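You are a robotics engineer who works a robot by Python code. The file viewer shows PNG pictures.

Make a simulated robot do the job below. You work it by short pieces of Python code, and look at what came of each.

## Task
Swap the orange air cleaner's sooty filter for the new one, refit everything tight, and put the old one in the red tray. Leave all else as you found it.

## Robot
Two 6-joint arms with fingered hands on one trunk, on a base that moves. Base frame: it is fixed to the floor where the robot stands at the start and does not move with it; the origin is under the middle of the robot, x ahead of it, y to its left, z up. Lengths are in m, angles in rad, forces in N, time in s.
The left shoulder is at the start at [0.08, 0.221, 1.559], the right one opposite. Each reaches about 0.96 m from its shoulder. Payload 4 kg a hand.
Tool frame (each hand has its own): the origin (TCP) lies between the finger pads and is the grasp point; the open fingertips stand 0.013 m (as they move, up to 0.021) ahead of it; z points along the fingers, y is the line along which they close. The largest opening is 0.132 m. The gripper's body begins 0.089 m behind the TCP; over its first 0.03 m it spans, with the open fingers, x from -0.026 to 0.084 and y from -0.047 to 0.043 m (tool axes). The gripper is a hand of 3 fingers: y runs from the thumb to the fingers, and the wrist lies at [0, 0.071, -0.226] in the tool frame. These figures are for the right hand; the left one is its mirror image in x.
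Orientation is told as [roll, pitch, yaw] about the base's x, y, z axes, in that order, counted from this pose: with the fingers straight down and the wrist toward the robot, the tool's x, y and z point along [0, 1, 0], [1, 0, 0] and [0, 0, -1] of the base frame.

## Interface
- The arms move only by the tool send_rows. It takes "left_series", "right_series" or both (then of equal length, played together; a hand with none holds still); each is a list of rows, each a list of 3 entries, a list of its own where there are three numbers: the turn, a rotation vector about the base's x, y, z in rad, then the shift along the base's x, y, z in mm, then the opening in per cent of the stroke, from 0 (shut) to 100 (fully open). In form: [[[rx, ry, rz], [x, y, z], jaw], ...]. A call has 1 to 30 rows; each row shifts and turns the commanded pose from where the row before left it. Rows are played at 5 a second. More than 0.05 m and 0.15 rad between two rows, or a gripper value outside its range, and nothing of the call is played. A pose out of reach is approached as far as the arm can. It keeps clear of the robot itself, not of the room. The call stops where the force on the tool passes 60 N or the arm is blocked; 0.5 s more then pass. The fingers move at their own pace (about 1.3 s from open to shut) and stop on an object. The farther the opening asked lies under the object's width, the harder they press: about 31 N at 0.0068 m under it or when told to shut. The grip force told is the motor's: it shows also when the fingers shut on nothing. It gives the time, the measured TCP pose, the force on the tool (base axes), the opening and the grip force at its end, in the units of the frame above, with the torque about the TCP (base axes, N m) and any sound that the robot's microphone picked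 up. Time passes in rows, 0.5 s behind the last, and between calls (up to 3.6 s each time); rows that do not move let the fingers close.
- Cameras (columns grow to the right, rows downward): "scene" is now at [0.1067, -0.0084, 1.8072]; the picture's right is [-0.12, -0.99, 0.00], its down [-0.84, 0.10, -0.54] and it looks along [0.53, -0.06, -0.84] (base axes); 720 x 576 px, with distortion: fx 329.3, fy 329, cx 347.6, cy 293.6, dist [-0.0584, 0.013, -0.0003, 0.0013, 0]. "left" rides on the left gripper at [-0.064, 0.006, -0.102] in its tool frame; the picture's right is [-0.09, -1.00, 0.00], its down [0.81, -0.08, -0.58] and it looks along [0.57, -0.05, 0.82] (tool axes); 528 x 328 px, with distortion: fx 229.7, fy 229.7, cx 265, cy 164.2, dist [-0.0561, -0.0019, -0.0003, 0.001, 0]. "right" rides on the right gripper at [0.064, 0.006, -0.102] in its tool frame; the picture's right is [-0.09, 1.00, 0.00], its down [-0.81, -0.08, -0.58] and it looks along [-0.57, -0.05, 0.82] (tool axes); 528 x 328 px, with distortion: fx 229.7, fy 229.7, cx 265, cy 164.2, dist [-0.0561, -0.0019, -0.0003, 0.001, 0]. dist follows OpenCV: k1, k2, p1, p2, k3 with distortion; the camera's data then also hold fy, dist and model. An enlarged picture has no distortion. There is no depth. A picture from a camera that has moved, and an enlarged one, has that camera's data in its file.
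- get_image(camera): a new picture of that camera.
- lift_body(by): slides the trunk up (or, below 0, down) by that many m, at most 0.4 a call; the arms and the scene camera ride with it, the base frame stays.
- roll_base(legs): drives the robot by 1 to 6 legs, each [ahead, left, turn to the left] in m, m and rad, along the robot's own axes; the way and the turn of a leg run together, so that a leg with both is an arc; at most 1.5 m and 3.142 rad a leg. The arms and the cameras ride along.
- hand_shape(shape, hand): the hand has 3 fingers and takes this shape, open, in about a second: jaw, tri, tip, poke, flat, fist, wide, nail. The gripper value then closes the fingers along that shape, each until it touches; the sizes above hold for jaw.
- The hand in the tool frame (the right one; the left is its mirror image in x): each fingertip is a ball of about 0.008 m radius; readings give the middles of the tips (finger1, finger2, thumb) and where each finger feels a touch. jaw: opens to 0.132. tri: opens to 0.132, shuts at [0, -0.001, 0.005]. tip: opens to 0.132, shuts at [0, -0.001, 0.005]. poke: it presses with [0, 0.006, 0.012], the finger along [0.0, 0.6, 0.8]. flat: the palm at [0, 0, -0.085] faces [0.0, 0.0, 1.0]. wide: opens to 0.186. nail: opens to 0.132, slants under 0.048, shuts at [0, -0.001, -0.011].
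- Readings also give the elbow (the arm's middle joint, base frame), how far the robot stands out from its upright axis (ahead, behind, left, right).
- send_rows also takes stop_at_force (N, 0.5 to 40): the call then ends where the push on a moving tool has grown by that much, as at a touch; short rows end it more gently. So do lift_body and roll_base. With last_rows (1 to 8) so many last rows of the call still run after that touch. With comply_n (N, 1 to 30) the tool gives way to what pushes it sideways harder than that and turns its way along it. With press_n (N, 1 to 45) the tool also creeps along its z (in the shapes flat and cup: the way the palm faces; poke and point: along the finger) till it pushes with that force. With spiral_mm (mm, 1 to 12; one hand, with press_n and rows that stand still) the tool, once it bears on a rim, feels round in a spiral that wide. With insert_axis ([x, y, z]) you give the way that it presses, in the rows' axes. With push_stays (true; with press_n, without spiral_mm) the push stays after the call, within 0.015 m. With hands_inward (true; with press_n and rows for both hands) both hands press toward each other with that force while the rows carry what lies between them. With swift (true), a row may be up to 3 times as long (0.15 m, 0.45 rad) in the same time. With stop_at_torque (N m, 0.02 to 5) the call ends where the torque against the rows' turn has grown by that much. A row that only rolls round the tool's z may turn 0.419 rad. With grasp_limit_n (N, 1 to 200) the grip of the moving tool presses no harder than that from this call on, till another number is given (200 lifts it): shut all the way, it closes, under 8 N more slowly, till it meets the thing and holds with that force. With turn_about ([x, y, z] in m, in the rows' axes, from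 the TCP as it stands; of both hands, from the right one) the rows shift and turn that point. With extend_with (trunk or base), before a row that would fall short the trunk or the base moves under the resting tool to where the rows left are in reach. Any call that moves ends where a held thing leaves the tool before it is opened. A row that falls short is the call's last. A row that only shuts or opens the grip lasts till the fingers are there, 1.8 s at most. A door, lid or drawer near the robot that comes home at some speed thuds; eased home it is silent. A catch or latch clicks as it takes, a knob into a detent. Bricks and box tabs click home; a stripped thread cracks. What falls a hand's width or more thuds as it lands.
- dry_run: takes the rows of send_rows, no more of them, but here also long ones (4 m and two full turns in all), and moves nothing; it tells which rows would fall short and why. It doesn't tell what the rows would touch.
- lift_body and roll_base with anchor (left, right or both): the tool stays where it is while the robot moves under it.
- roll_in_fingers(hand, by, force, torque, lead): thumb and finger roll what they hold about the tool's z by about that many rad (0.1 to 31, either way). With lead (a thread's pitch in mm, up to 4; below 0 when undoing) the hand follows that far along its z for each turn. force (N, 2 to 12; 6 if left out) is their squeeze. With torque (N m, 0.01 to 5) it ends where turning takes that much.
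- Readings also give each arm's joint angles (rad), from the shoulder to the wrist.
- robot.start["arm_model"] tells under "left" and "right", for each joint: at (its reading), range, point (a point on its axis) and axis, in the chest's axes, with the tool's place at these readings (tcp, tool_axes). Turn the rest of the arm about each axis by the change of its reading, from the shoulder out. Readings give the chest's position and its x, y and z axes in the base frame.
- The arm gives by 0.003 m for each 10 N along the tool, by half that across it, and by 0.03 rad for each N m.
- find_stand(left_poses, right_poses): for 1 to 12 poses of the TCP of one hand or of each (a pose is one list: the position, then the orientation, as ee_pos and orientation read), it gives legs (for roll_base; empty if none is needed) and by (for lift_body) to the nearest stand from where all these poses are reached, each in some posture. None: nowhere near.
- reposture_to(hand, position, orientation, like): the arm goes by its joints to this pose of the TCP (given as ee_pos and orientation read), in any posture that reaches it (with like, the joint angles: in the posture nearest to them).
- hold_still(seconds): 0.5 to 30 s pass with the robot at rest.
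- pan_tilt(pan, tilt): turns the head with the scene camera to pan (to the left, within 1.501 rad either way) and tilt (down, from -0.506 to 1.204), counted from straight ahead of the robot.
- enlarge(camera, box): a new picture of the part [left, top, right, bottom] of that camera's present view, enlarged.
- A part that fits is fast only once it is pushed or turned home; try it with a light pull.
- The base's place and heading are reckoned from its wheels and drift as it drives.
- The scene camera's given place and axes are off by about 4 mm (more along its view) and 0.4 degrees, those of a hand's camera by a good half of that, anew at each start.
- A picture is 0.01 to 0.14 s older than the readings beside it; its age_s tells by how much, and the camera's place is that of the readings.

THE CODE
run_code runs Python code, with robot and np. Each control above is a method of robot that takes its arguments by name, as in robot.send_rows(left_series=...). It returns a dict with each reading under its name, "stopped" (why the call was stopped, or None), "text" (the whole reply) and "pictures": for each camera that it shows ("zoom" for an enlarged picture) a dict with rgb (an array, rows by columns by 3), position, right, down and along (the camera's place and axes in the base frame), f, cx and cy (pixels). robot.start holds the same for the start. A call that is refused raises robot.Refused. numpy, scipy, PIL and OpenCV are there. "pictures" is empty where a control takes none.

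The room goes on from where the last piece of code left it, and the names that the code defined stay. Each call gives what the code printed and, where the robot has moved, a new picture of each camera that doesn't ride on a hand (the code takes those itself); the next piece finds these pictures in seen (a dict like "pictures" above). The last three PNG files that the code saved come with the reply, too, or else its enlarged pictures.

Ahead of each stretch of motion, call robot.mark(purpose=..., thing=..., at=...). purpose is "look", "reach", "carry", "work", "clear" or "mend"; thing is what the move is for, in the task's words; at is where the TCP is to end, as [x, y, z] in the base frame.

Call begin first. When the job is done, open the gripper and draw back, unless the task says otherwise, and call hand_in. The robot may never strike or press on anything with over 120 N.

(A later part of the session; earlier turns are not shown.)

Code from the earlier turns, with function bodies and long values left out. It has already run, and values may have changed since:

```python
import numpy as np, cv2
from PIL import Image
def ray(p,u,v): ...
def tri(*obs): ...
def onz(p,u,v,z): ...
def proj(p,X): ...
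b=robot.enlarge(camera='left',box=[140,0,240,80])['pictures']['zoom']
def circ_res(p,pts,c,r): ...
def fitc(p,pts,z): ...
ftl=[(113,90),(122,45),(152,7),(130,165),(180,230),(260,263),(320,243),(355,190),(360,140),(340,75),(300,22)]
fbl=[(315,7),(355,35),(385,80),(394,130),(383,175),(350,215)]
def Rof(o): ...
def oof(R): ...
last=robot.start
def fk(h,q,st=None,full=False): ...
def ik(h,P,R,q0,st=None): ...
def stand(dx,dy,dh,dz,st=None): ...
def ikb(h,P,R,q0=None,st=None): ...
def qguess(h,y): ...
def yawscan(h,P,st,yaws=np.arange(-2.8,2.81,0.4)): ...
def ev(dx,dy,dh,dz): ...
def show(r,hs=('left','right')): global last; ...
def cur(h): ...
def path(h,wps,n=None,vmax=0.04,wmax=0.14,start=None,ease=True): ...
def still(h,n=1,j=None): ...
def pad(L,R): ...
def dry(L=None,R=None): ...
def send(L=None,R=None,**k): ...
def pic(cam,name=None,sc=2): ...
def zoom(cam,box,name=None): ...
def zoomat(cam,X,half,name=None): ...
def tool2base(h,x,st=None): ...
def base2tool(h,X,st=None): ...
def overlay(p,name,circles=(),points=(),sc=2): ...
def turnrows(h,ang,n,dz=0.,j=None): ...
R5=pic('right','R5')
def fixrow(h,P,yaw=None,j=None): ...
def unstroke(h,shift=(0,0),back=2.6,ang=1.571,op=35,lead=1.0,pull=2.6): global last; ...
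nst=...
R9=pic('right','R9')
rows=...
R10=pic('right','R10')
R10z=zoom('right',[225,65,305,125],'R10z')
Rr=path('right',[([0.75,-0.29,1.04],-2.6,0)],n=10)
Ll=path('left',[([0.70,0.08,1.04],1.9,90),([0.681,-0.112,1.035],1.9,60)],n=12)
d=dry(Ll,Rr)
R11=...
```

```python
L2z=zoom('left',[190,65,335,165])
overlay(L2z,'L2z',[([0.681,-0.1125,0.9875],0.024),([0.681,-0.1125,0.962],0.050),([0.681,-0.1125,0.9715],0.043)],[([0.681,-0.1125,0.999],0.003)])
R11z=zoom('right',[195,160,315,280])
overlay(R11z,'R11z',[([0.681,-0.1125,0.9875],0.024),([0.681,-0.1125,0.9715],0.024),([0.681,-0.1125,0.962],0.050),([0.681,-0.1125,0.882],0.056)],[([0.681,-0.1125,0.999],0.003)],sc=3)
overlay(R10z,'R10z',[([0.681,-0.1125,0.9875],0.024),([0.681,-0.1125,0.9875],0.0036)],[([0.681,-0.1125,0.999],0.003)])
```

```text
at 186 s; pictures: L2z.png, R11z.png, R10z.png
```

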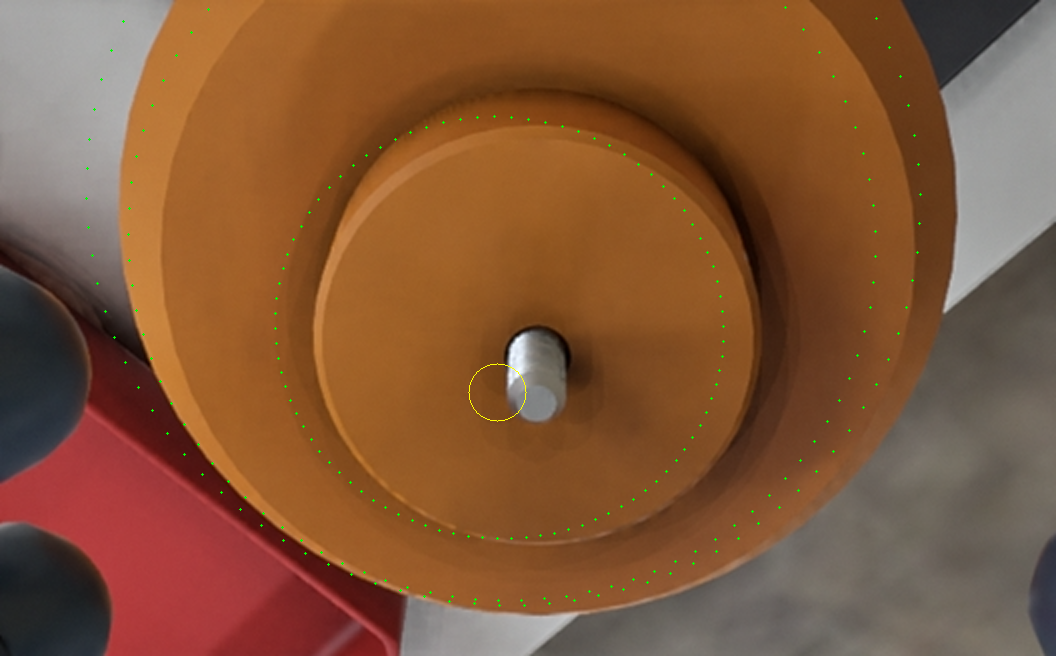

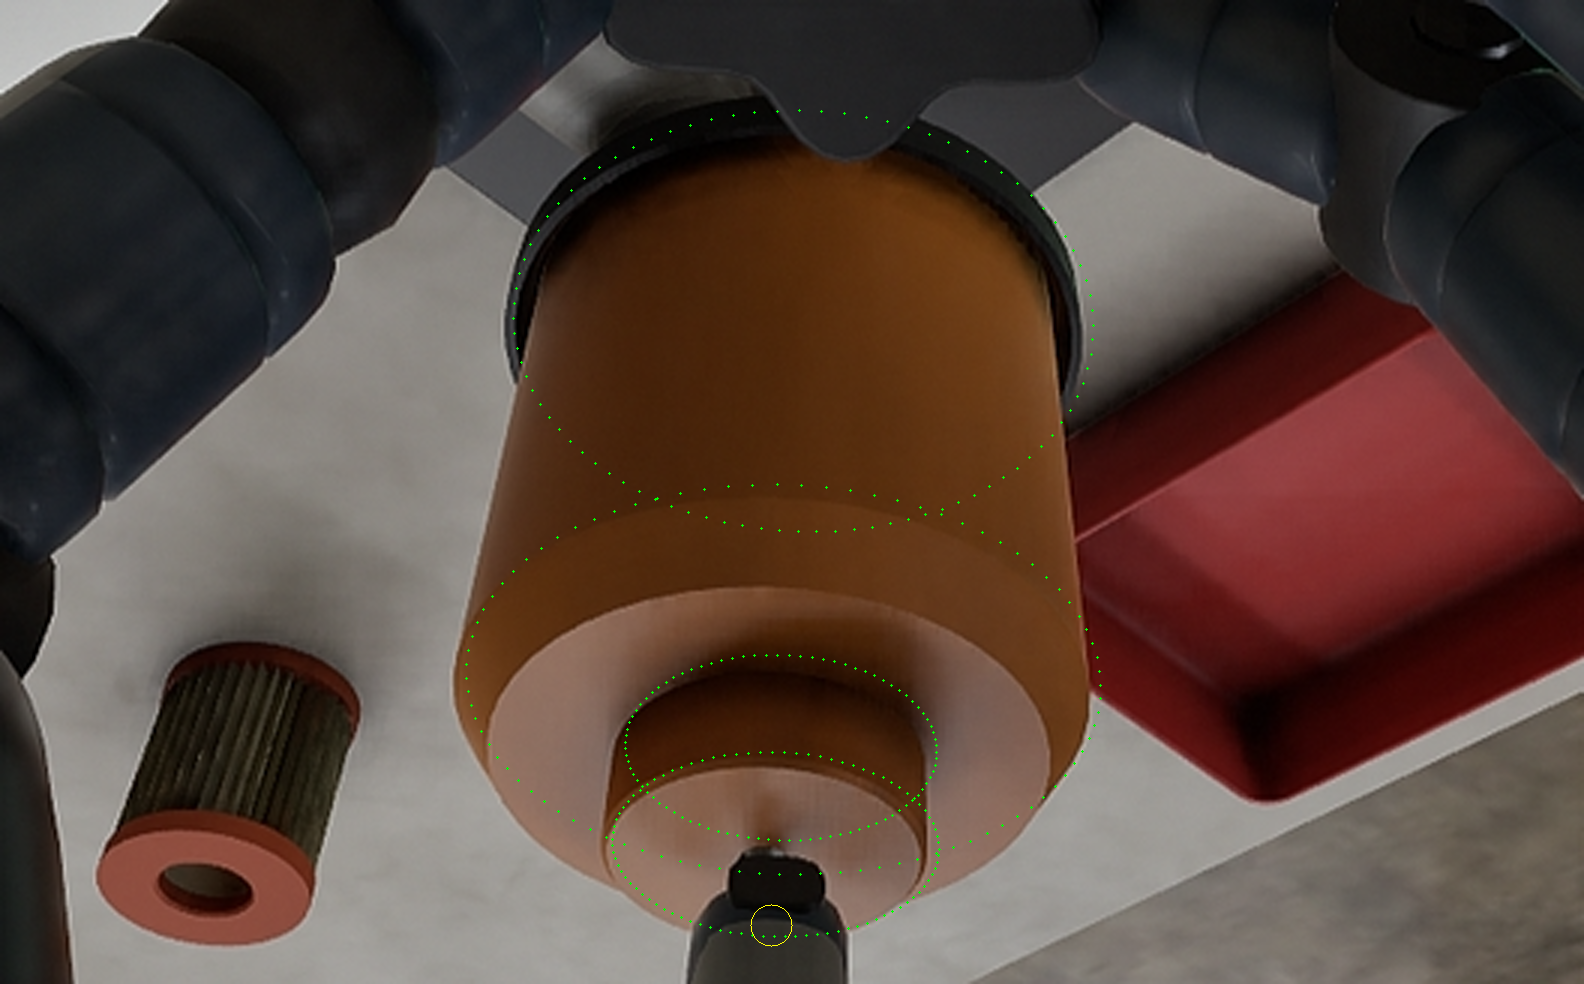

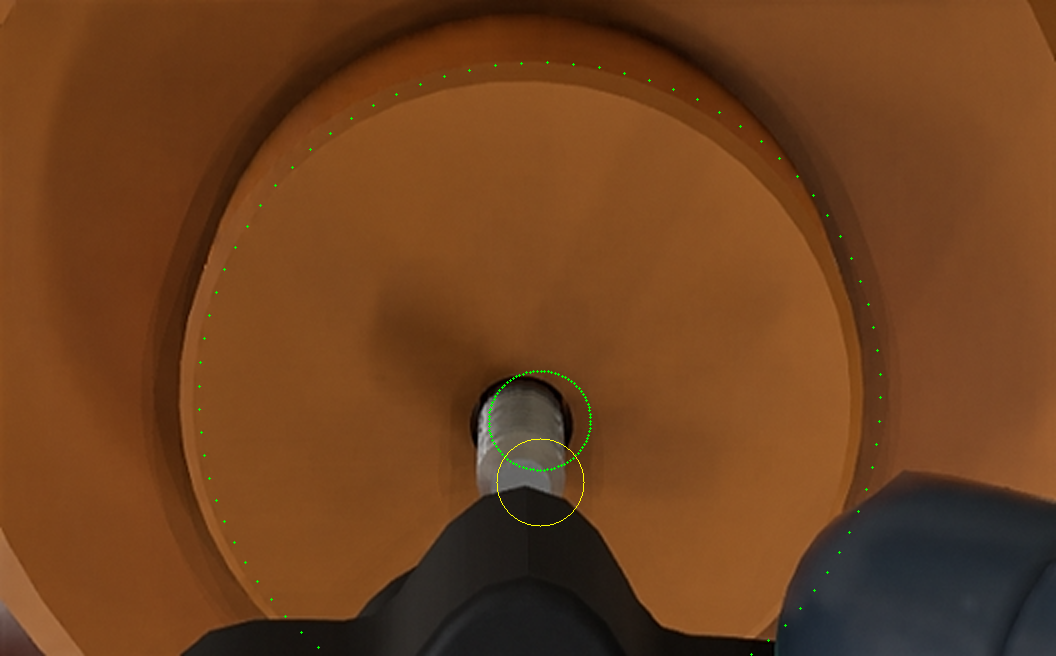

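```python
tipsL=tool2base('left',last['left_fingertips'])
L2w=zoom('left',[130,70,400,238])
overlay(L2w,'L2w',[],[(t,0.008) for t in tipsL],sc=3)
X=onz(L2z,537.5/2-0.25,356/2-0.25,0.9875);print('hole L',X,base2tool('left',X))
X=onz(R10z,522/2-0.25,424/2-0.25,0.9875);print('hole R',X)
print(tri((L2z,537.5/2-0.25,356/2-0.25),(L2z,538/2-0.25,356/2-0.25),(R11z,765/3,857/3)))
S10=zoomat('scene',[0.68,-0.111,1.01],40)
overlay(S10,'S10',[([0.681,-0.1125,0.9875],0.024)],[(t,0.008) for t in tipsL],sc=2)
R11w=zoom('right',[200,240,310,328])
overlay(R11w,'R11w',[([0.681,-0.1125,0.9875],0.024)],[(t,0.008) for t in tipsL],sc=2)
```

```text
hole L [ 0.6816 -0.1167  0.9875] [[ 0.0024 -0.0013  0.0477]]
hole R [ 0.6808 -0.1112  0.9875]
(array([ 0.6835, -0.116 ,  0.9917]), [0.000194412763933981, 0.00018068383293677191, 0.00037167020065498617])
at 186 s; pictures: L2w.png, S10.png, R11w.png
```

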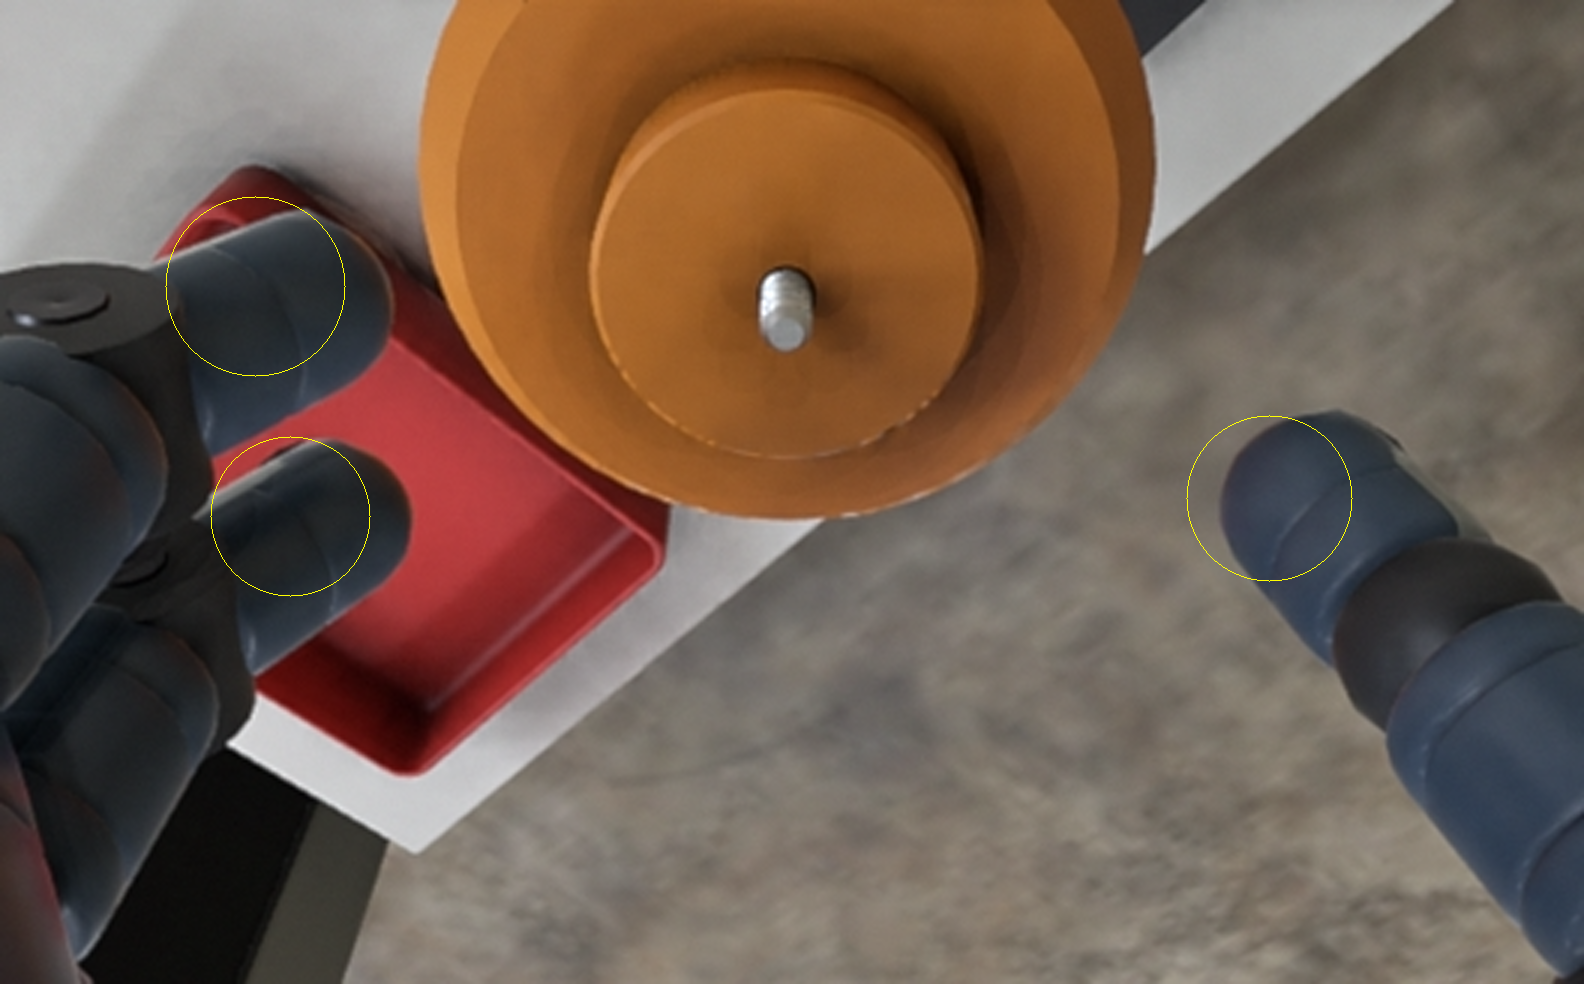

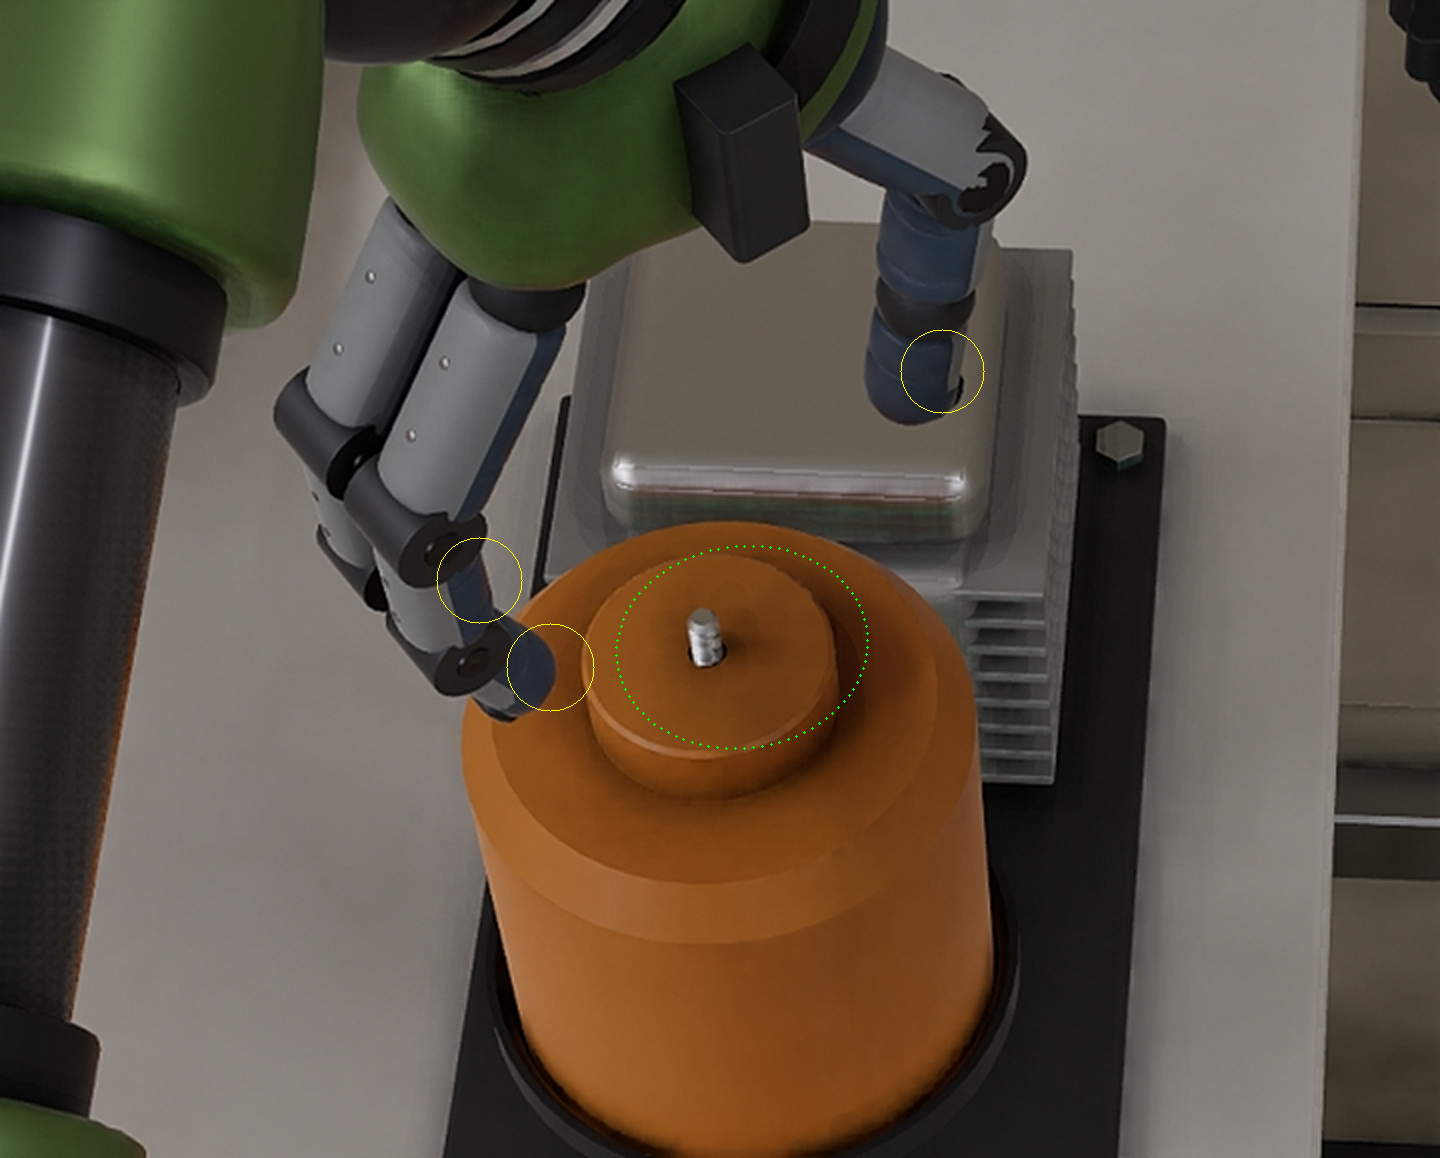

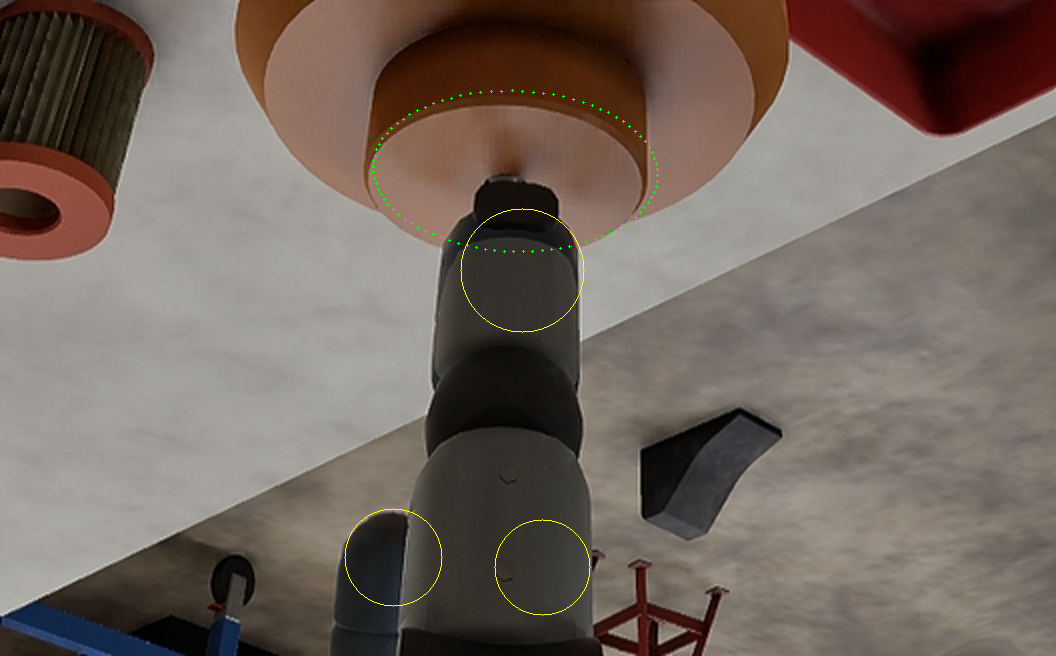

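```python
def fixL(p):
    q=dict(p);q['position']=np.array(p['position'])-0.0035*np.array(p['right']);return q
robot.mark(purpose='reach',thing="air cleaner's cover",at=[0.681,-0.112,0.988])
Ll=path('left',[([0.6812,-0.1124,0.988],1.9,52)],n=5)
r=send(Ll);print(r['left_fingertips'])
L3=fixL(pic('left'))
L3z=fixL(zoom('left',[160,80,370,210]))
overlay(L3z,'L3z',[([0.681,-0.1125,0.9875],0.024),([0.681,-0.1125,0.9715],0.024)],[(t,0.008) for t in tool2base('left',last['left_fingertips'])])
R12z=zoom('right',[195,190,315,290],'R12z')
```

```text
t 187.9 stopped: None
  left pos [0.6805, -0.1115, 0.987] o [-0.002, 0.001, 1.899] F [0.2, 0.6, 0.0] M [-0.02, 0.01, -0.01] gap 0.0691 grip 0.1 q [-0.253, 0.475, 0.0, 1.388, 0.485, -1.353, 2.372]
  > right_touch: [[0.0075, 0.0165, 0.0045], [-0.0103, 0.0154, 0.0052], [-0.0011, -0.017, 0.0039]]
  > left joints allow a turn about the tool's z of: [1.396, -0.524]
[[-0.0117, 0.042, 0.0054], [0.0121, 0.0426, 0.0046], [-0.0002, -0.043, 0.0036]]
at 188 s; pictures: scene, L3z.png, R12z.png
```

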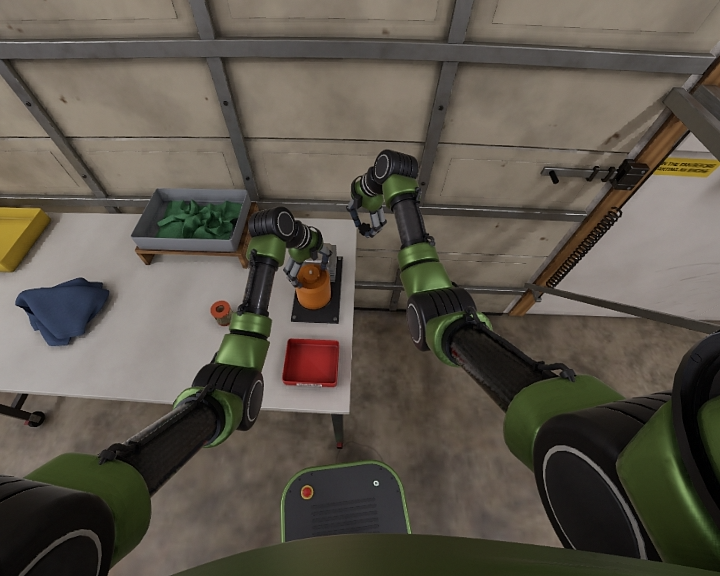

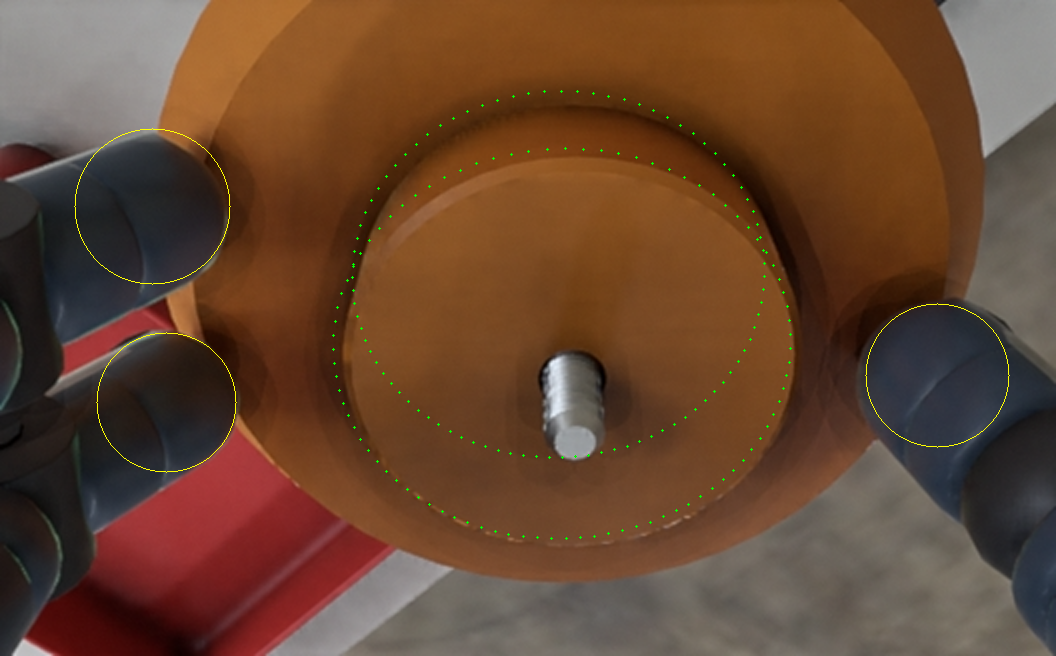

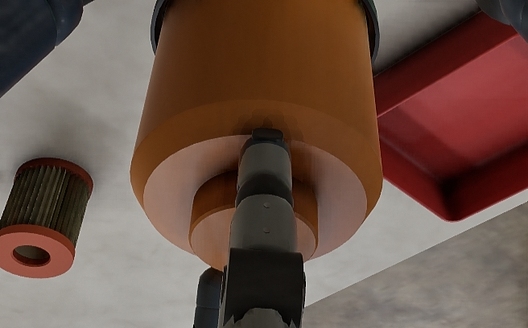

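```python
r=send([[[0,0,0],[0.4,-1.4,0],45]]+still('left',1,0)+still('left',2,0),grasp_limit_n=18);print(r['left_fingertips'],r.get('left_mean force'))
COVER_ON=dict(last)
L4z=fixL(zoom('left',[160,80,370,210],'L4z'))
S11=zoomat('scene',[0.68,-0.111,0.96],40,'S11')
R13z=zoom('right',[195,160,315,280])
```

```text
t 190.2 stopped: None
  left pos [0.681, -0.1135, 0.9888] o [-0.001, 0.001, 1.901] F [1.9, -3.1, 0.7] M [0.01, 0.0, 0.04] gap 0.0414 grip 18.2 q [-0.257, 0.478, 0.0, 1.388, 0.483, -1.353, 2.375]
  > left_touch: [[-0.0094, 0.0237, 0.005], [0.0083, 0.0233, 0.0048], [0.0007, -0.0218, 0.0023]]
  > right_touch: [[0.0079, 0.0173, 0.0044], [-0.0103, 0.0157, 0.005], [-0.0007, -0.0168, 0.0038]]
  > left joints allow a turn about the tool's z of: [1.396, -0.524]
[[-0.0123, 0.0282, 0.0046], [0.0123, 0.0281, 0.0049], [-0.0004, -0.0279, 0.0032]] [0.75, -2.14, -0.02]
at 190 s; pictures: scene, L4z.png, S11.png
```

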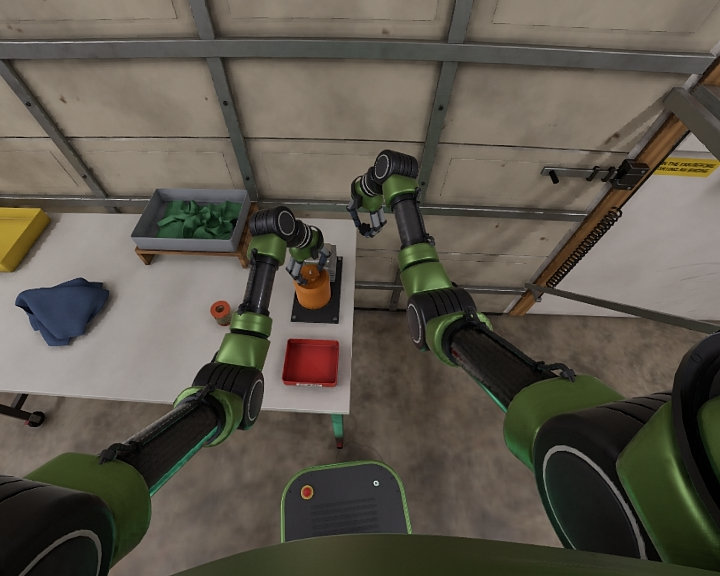

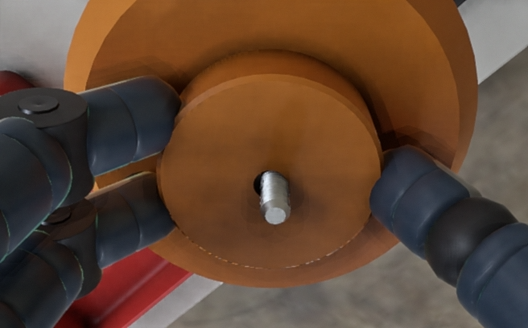

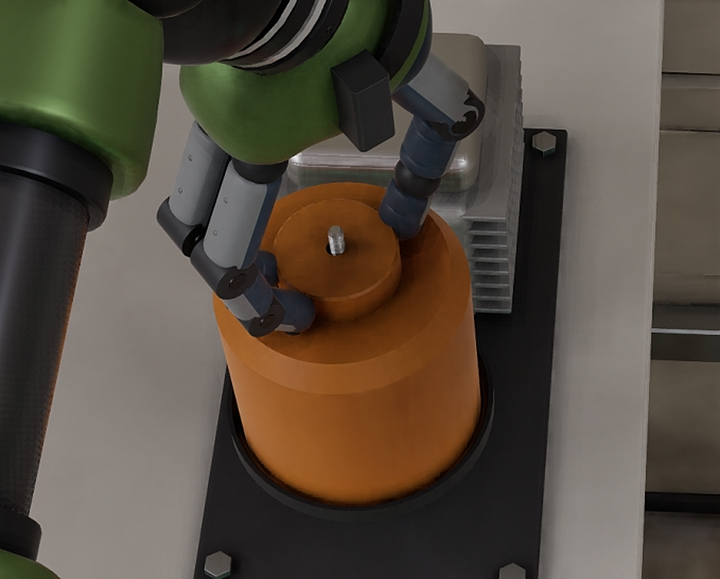

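```python
robot.mark(purpose='carry',thing="air cleaner's cover",at=[0.681,-0.114,1.135])
rows=[[[0,0,0],[0.3,-1.2,3],0],[[0,0,0],[0,0,6],0],[[0,0,0],[0,0,10],0],[[0,0,0],[0,0,16],0]]+[[[0,0,0],[0,0,24],0]]*4+[[[0,0,0],[0,0,14],0]]
r=send(rows);print(r['left_fingertips'])
L5z=fixL(zoom('left',[160,80,370,210],'L5z'))
S12=zoomat('scene',[0.68,-0.111,0.97],45,'S12')
R14z=zoom('right',[195,160,335,328],'R14z')
```

```text
t 192.6 stopped: None
  left pos [0.6823, -0.1109, 1.1333] o [0.006, -0.004, 1.9] F [-0.9, 0.3, -1.2] M [0.01, 0.02, -0.01] gap 0.0409 grip 18.1 q [-0.255, 0.623, 0.0, 1.592, 0.476, -1.67, 2.538]
  > left_touch: [[-0.009, 0.0232, 0.005], [0.0081, 0.0244, 0.0046], [0.0011, -0.0207, 0.0034]]
  > right_touch: [[0.0086, 0.0168, 0.0046], [-0.0101, 0.0159, 0.0052], [-0.0021, -0.0175, 0.0033]]
  > left joints allow a turn about the tool's z of: [0.698, -0.524]
[[-0.0123, 0.0282, 0.0046], [0.0118, 0.0291, 0.0051], [-0.0004, -0.0279, 0.0032]]
at 193 s; pictures: scene, L5z.png, S12.png, R14z.png
```

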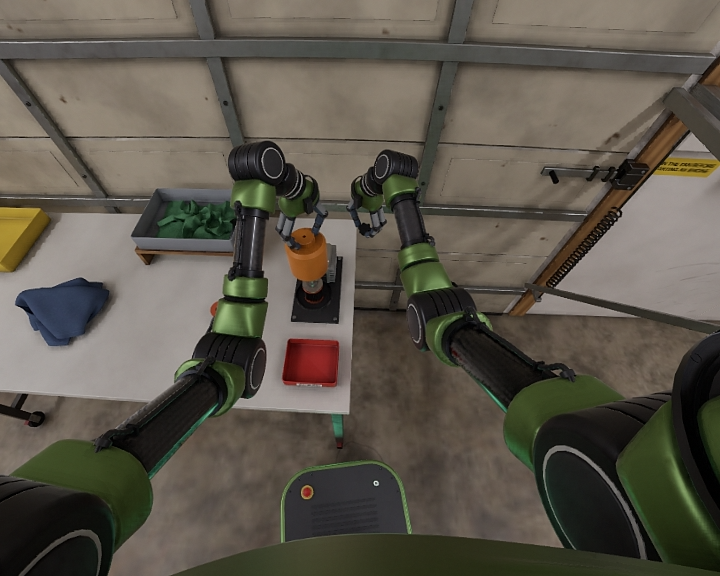

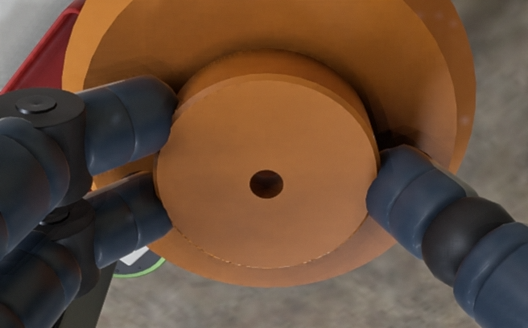

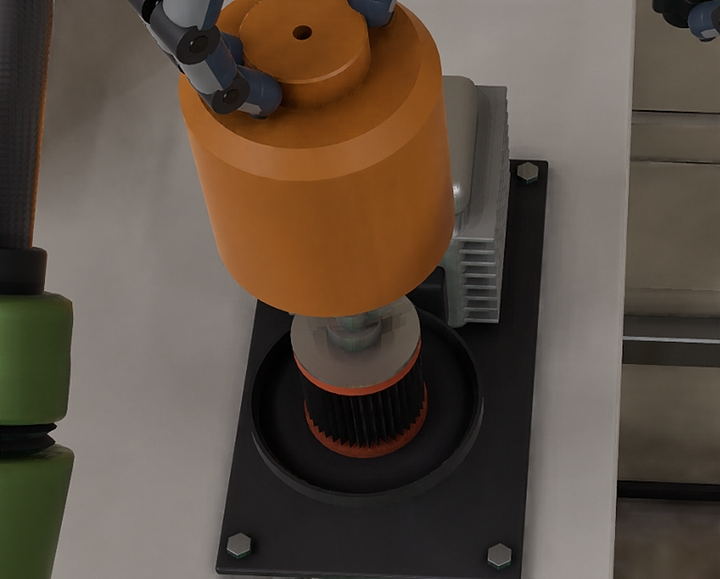

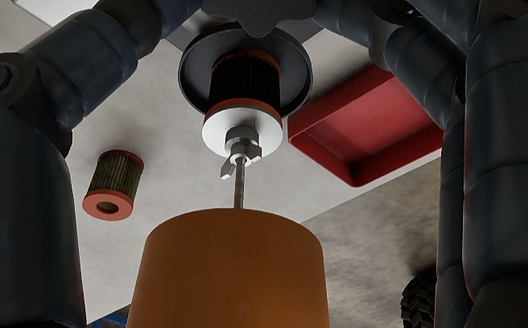

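```python
R15z=zoom('right',[225,190,285,270],'R15z')
S13=zoomat('scene',[0.62,0.03,0.8],95,'S13')
print({k:v for k,v in S13.items() if k!='rgb'})
# new filter from the right camera (far view) and the left camera at the start
for z in (0.79,0.795,0.80,0.805): print(z,fitc(fixL(b),fbl,z))
for z in (0.855,0.86,0.865): print(z,fitc(fixL(b),ftl,z))
print(tri((R10,69/2,86/2),(R11,367/2,536/2),(R5,145/2,318/2)))
```

```text
{'position': array([ 0.145 , -0.0344,  1.7171]), 'right': array([-0.3139, -0.9494,  0.0002]), 'down': array([-0.8007,  0.2647, -0.5374]), 'along': array([ 0.5102, -0.1688, -0.8434]), 'f': 970.5, 'cx': 570.0, 'cy': 159.7, 'age_s': 0.049}
0.79 (array([0.7383, 0.1676, 0.0296]), np.float64(0.0004911305029074962))
0.795 (array([0.737 , 0.1672, 0.0291]), np.float64(0.0004832470288339344))
0.8 (array([0.7358, 0.1667, 0.0286]), np.float64(0.000475363554738175))
0.805 (array([0.7345, 0.1663, 0.0282]), np.float64(0.0004674800806794034))
0.855 (array([0.7369, 0.1669, 0.0297]), np.float64(0.00033581890774049203))
0.86 (array([0.7354, 0.1664, 0.0291]), np.float64(0.0003290069916438987))
0.865 (array([0.7338, 0.1659, 0.0285]), np.float64(0.0003221950755744121))
(array([0.7335, 0.1721, 0.8586]), [0.0008165456974580978, 0.0007244164455682451, 0.0008466096731817739])
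at 193 s; pictures: R15z.png, S13.png
```

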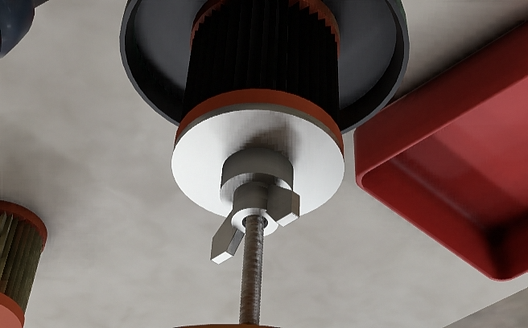

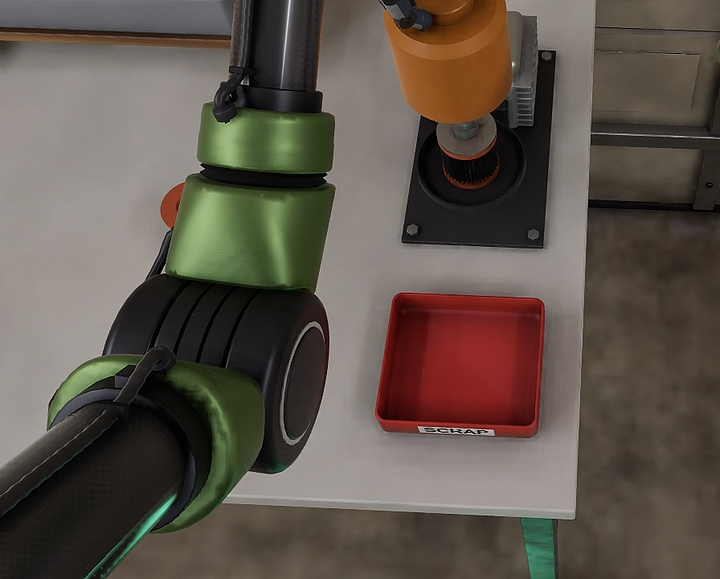

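```python
robot.mark(purpose='carry',thing="air cleaner's cover",at=[0.59,0.17,0.91])
Ll=path('left',[([0.655,-0.01,1.125],1.97,0),([0.605,0.135,1.02],2.1,0),([0.59,0.17,0.928],2.1,0)],vmax=0.035)
d=dry(Ll)
if 'every row is in reach' in d['text']:
    r=send(Ll)
    L6z=fixL(zoom('left',[160,80,370,210],'L6z'))
    r=send([[[0,0,0],[0,0,-3],0]]*10,stop_at_force=2.5)
    L7z=fixL(zoom('left',[160,80,370,210],'L7z'))
    S14=zoomat('scene',[0.68,-0.111,0.95],25,'S14')
```

```text
DRY 12 every row is in reach
left fingertips at the last pose, as now bent (base frame): [[0.584, 0.199, 0.922], [0.563, 0.188, 0.922], [0.602, 0.144, 0.924]]
t 195.8 stopped: None
  left pos [0.5873, 0.1692, 0.9262] o [-0.001, -0.004, 2.098] F [-0.3, -0.7, -0.2] M [0.0, -0.01, 0.0] gap 0.0409 grip 18.7 q [0.288, 0.021, 0.0, 1.836, 0.62, -1.522, 2.086]
  > left_touch: [[-0.0083, 0.0232, 0.0048], [0.0078, 0.0237, 0.0057], [0.0, -0.0213, 0.0034]]
  > right_touch: [[0.0081, 0.0165, 0.0053], [-0.01, 0.0164, 0.0049], [-0.0009, -0.0169, 0.0048]]
  > left joints allow a turn about the tool's z of: [0.698, -0.873]
t 197.7 stopped: stopped in row 7 (left hand): the force on the tool changed by as much as was asked; the commanded pose now lies on the row's line, as far along as the tool got
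  left pos [0.5885, 0.1688, 0.9134] o [-0.001, -0.006, 2.098] F [0.9, 0.0, -0.3] M [0.04, 0.04, 0.02] gap 0.0412 grip 18.2 q [0.284, 0.019, 0.0, 1.798, 0.618, -1.491, 2.065]
  > left_touch: [[-0.0095, 0.0227, 0.0047], [0.0084, 0.0249, 0.005], [0.0018, -0.0207, 0.0028]]
  > right_touch: [[0.0079, 0.0174, 0.0052], [-0.0096, 0.0161, 0.0045], [-0.0005, -0.0171, 0.0037]]
  > left joints allow a turn about the tool's z of: [0.873, -0.873]
  > stopped in row 7 (left hand): the force on the tool changed by as much as was asked; the commanded pose now lies on the row's line, as far along as the tool got
at 198 s; pictures: scene, L6z.png, L7z.png, S14.png
```

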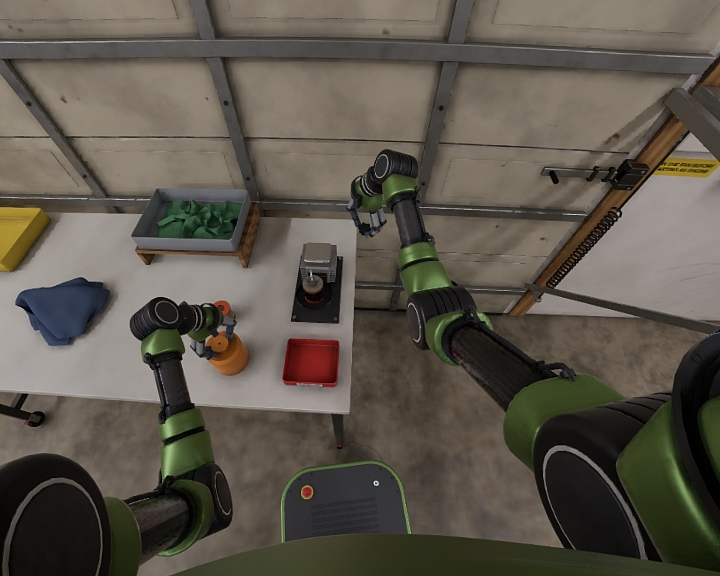

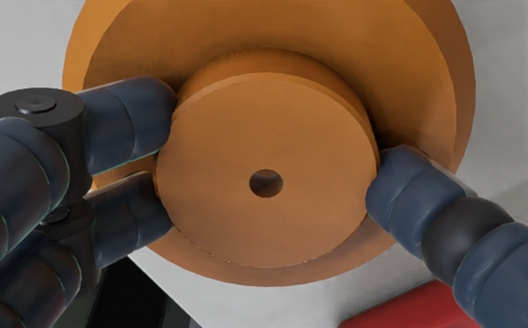

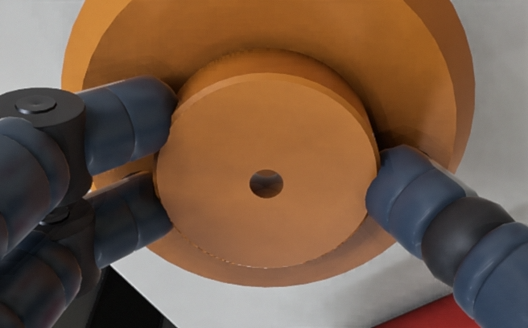

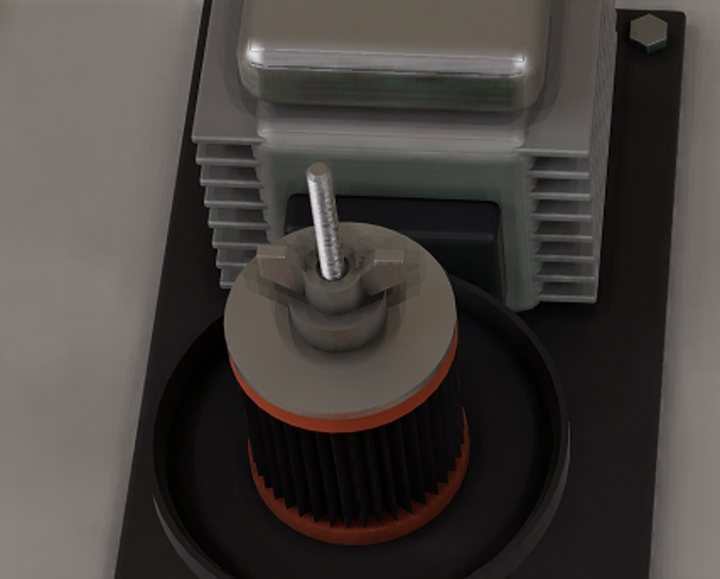

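```python
COVER_TABLE=dict(last)
R16z=zoom('right',[215,225,295,290])
Image.fromarray(R16z['rgb']).resize((1056,656),Image.LANCZOS).save('R16z.png')
R17z=zoom('right',[195,165,315,290])
Image.fromarray(R17z['rgb']).resize((1584,984),Image.LANCZOS).save('R17z.png')
S15=zoomat('scene',[0.681,-0.106,0.965],14)
Image.fromarray(S15['rgb']).resize((1440,1158),Image.LANCZOS).save('S15.png')
```

```text
at 198 s; pictures: R16z.png, R17z.png, S15.png
```

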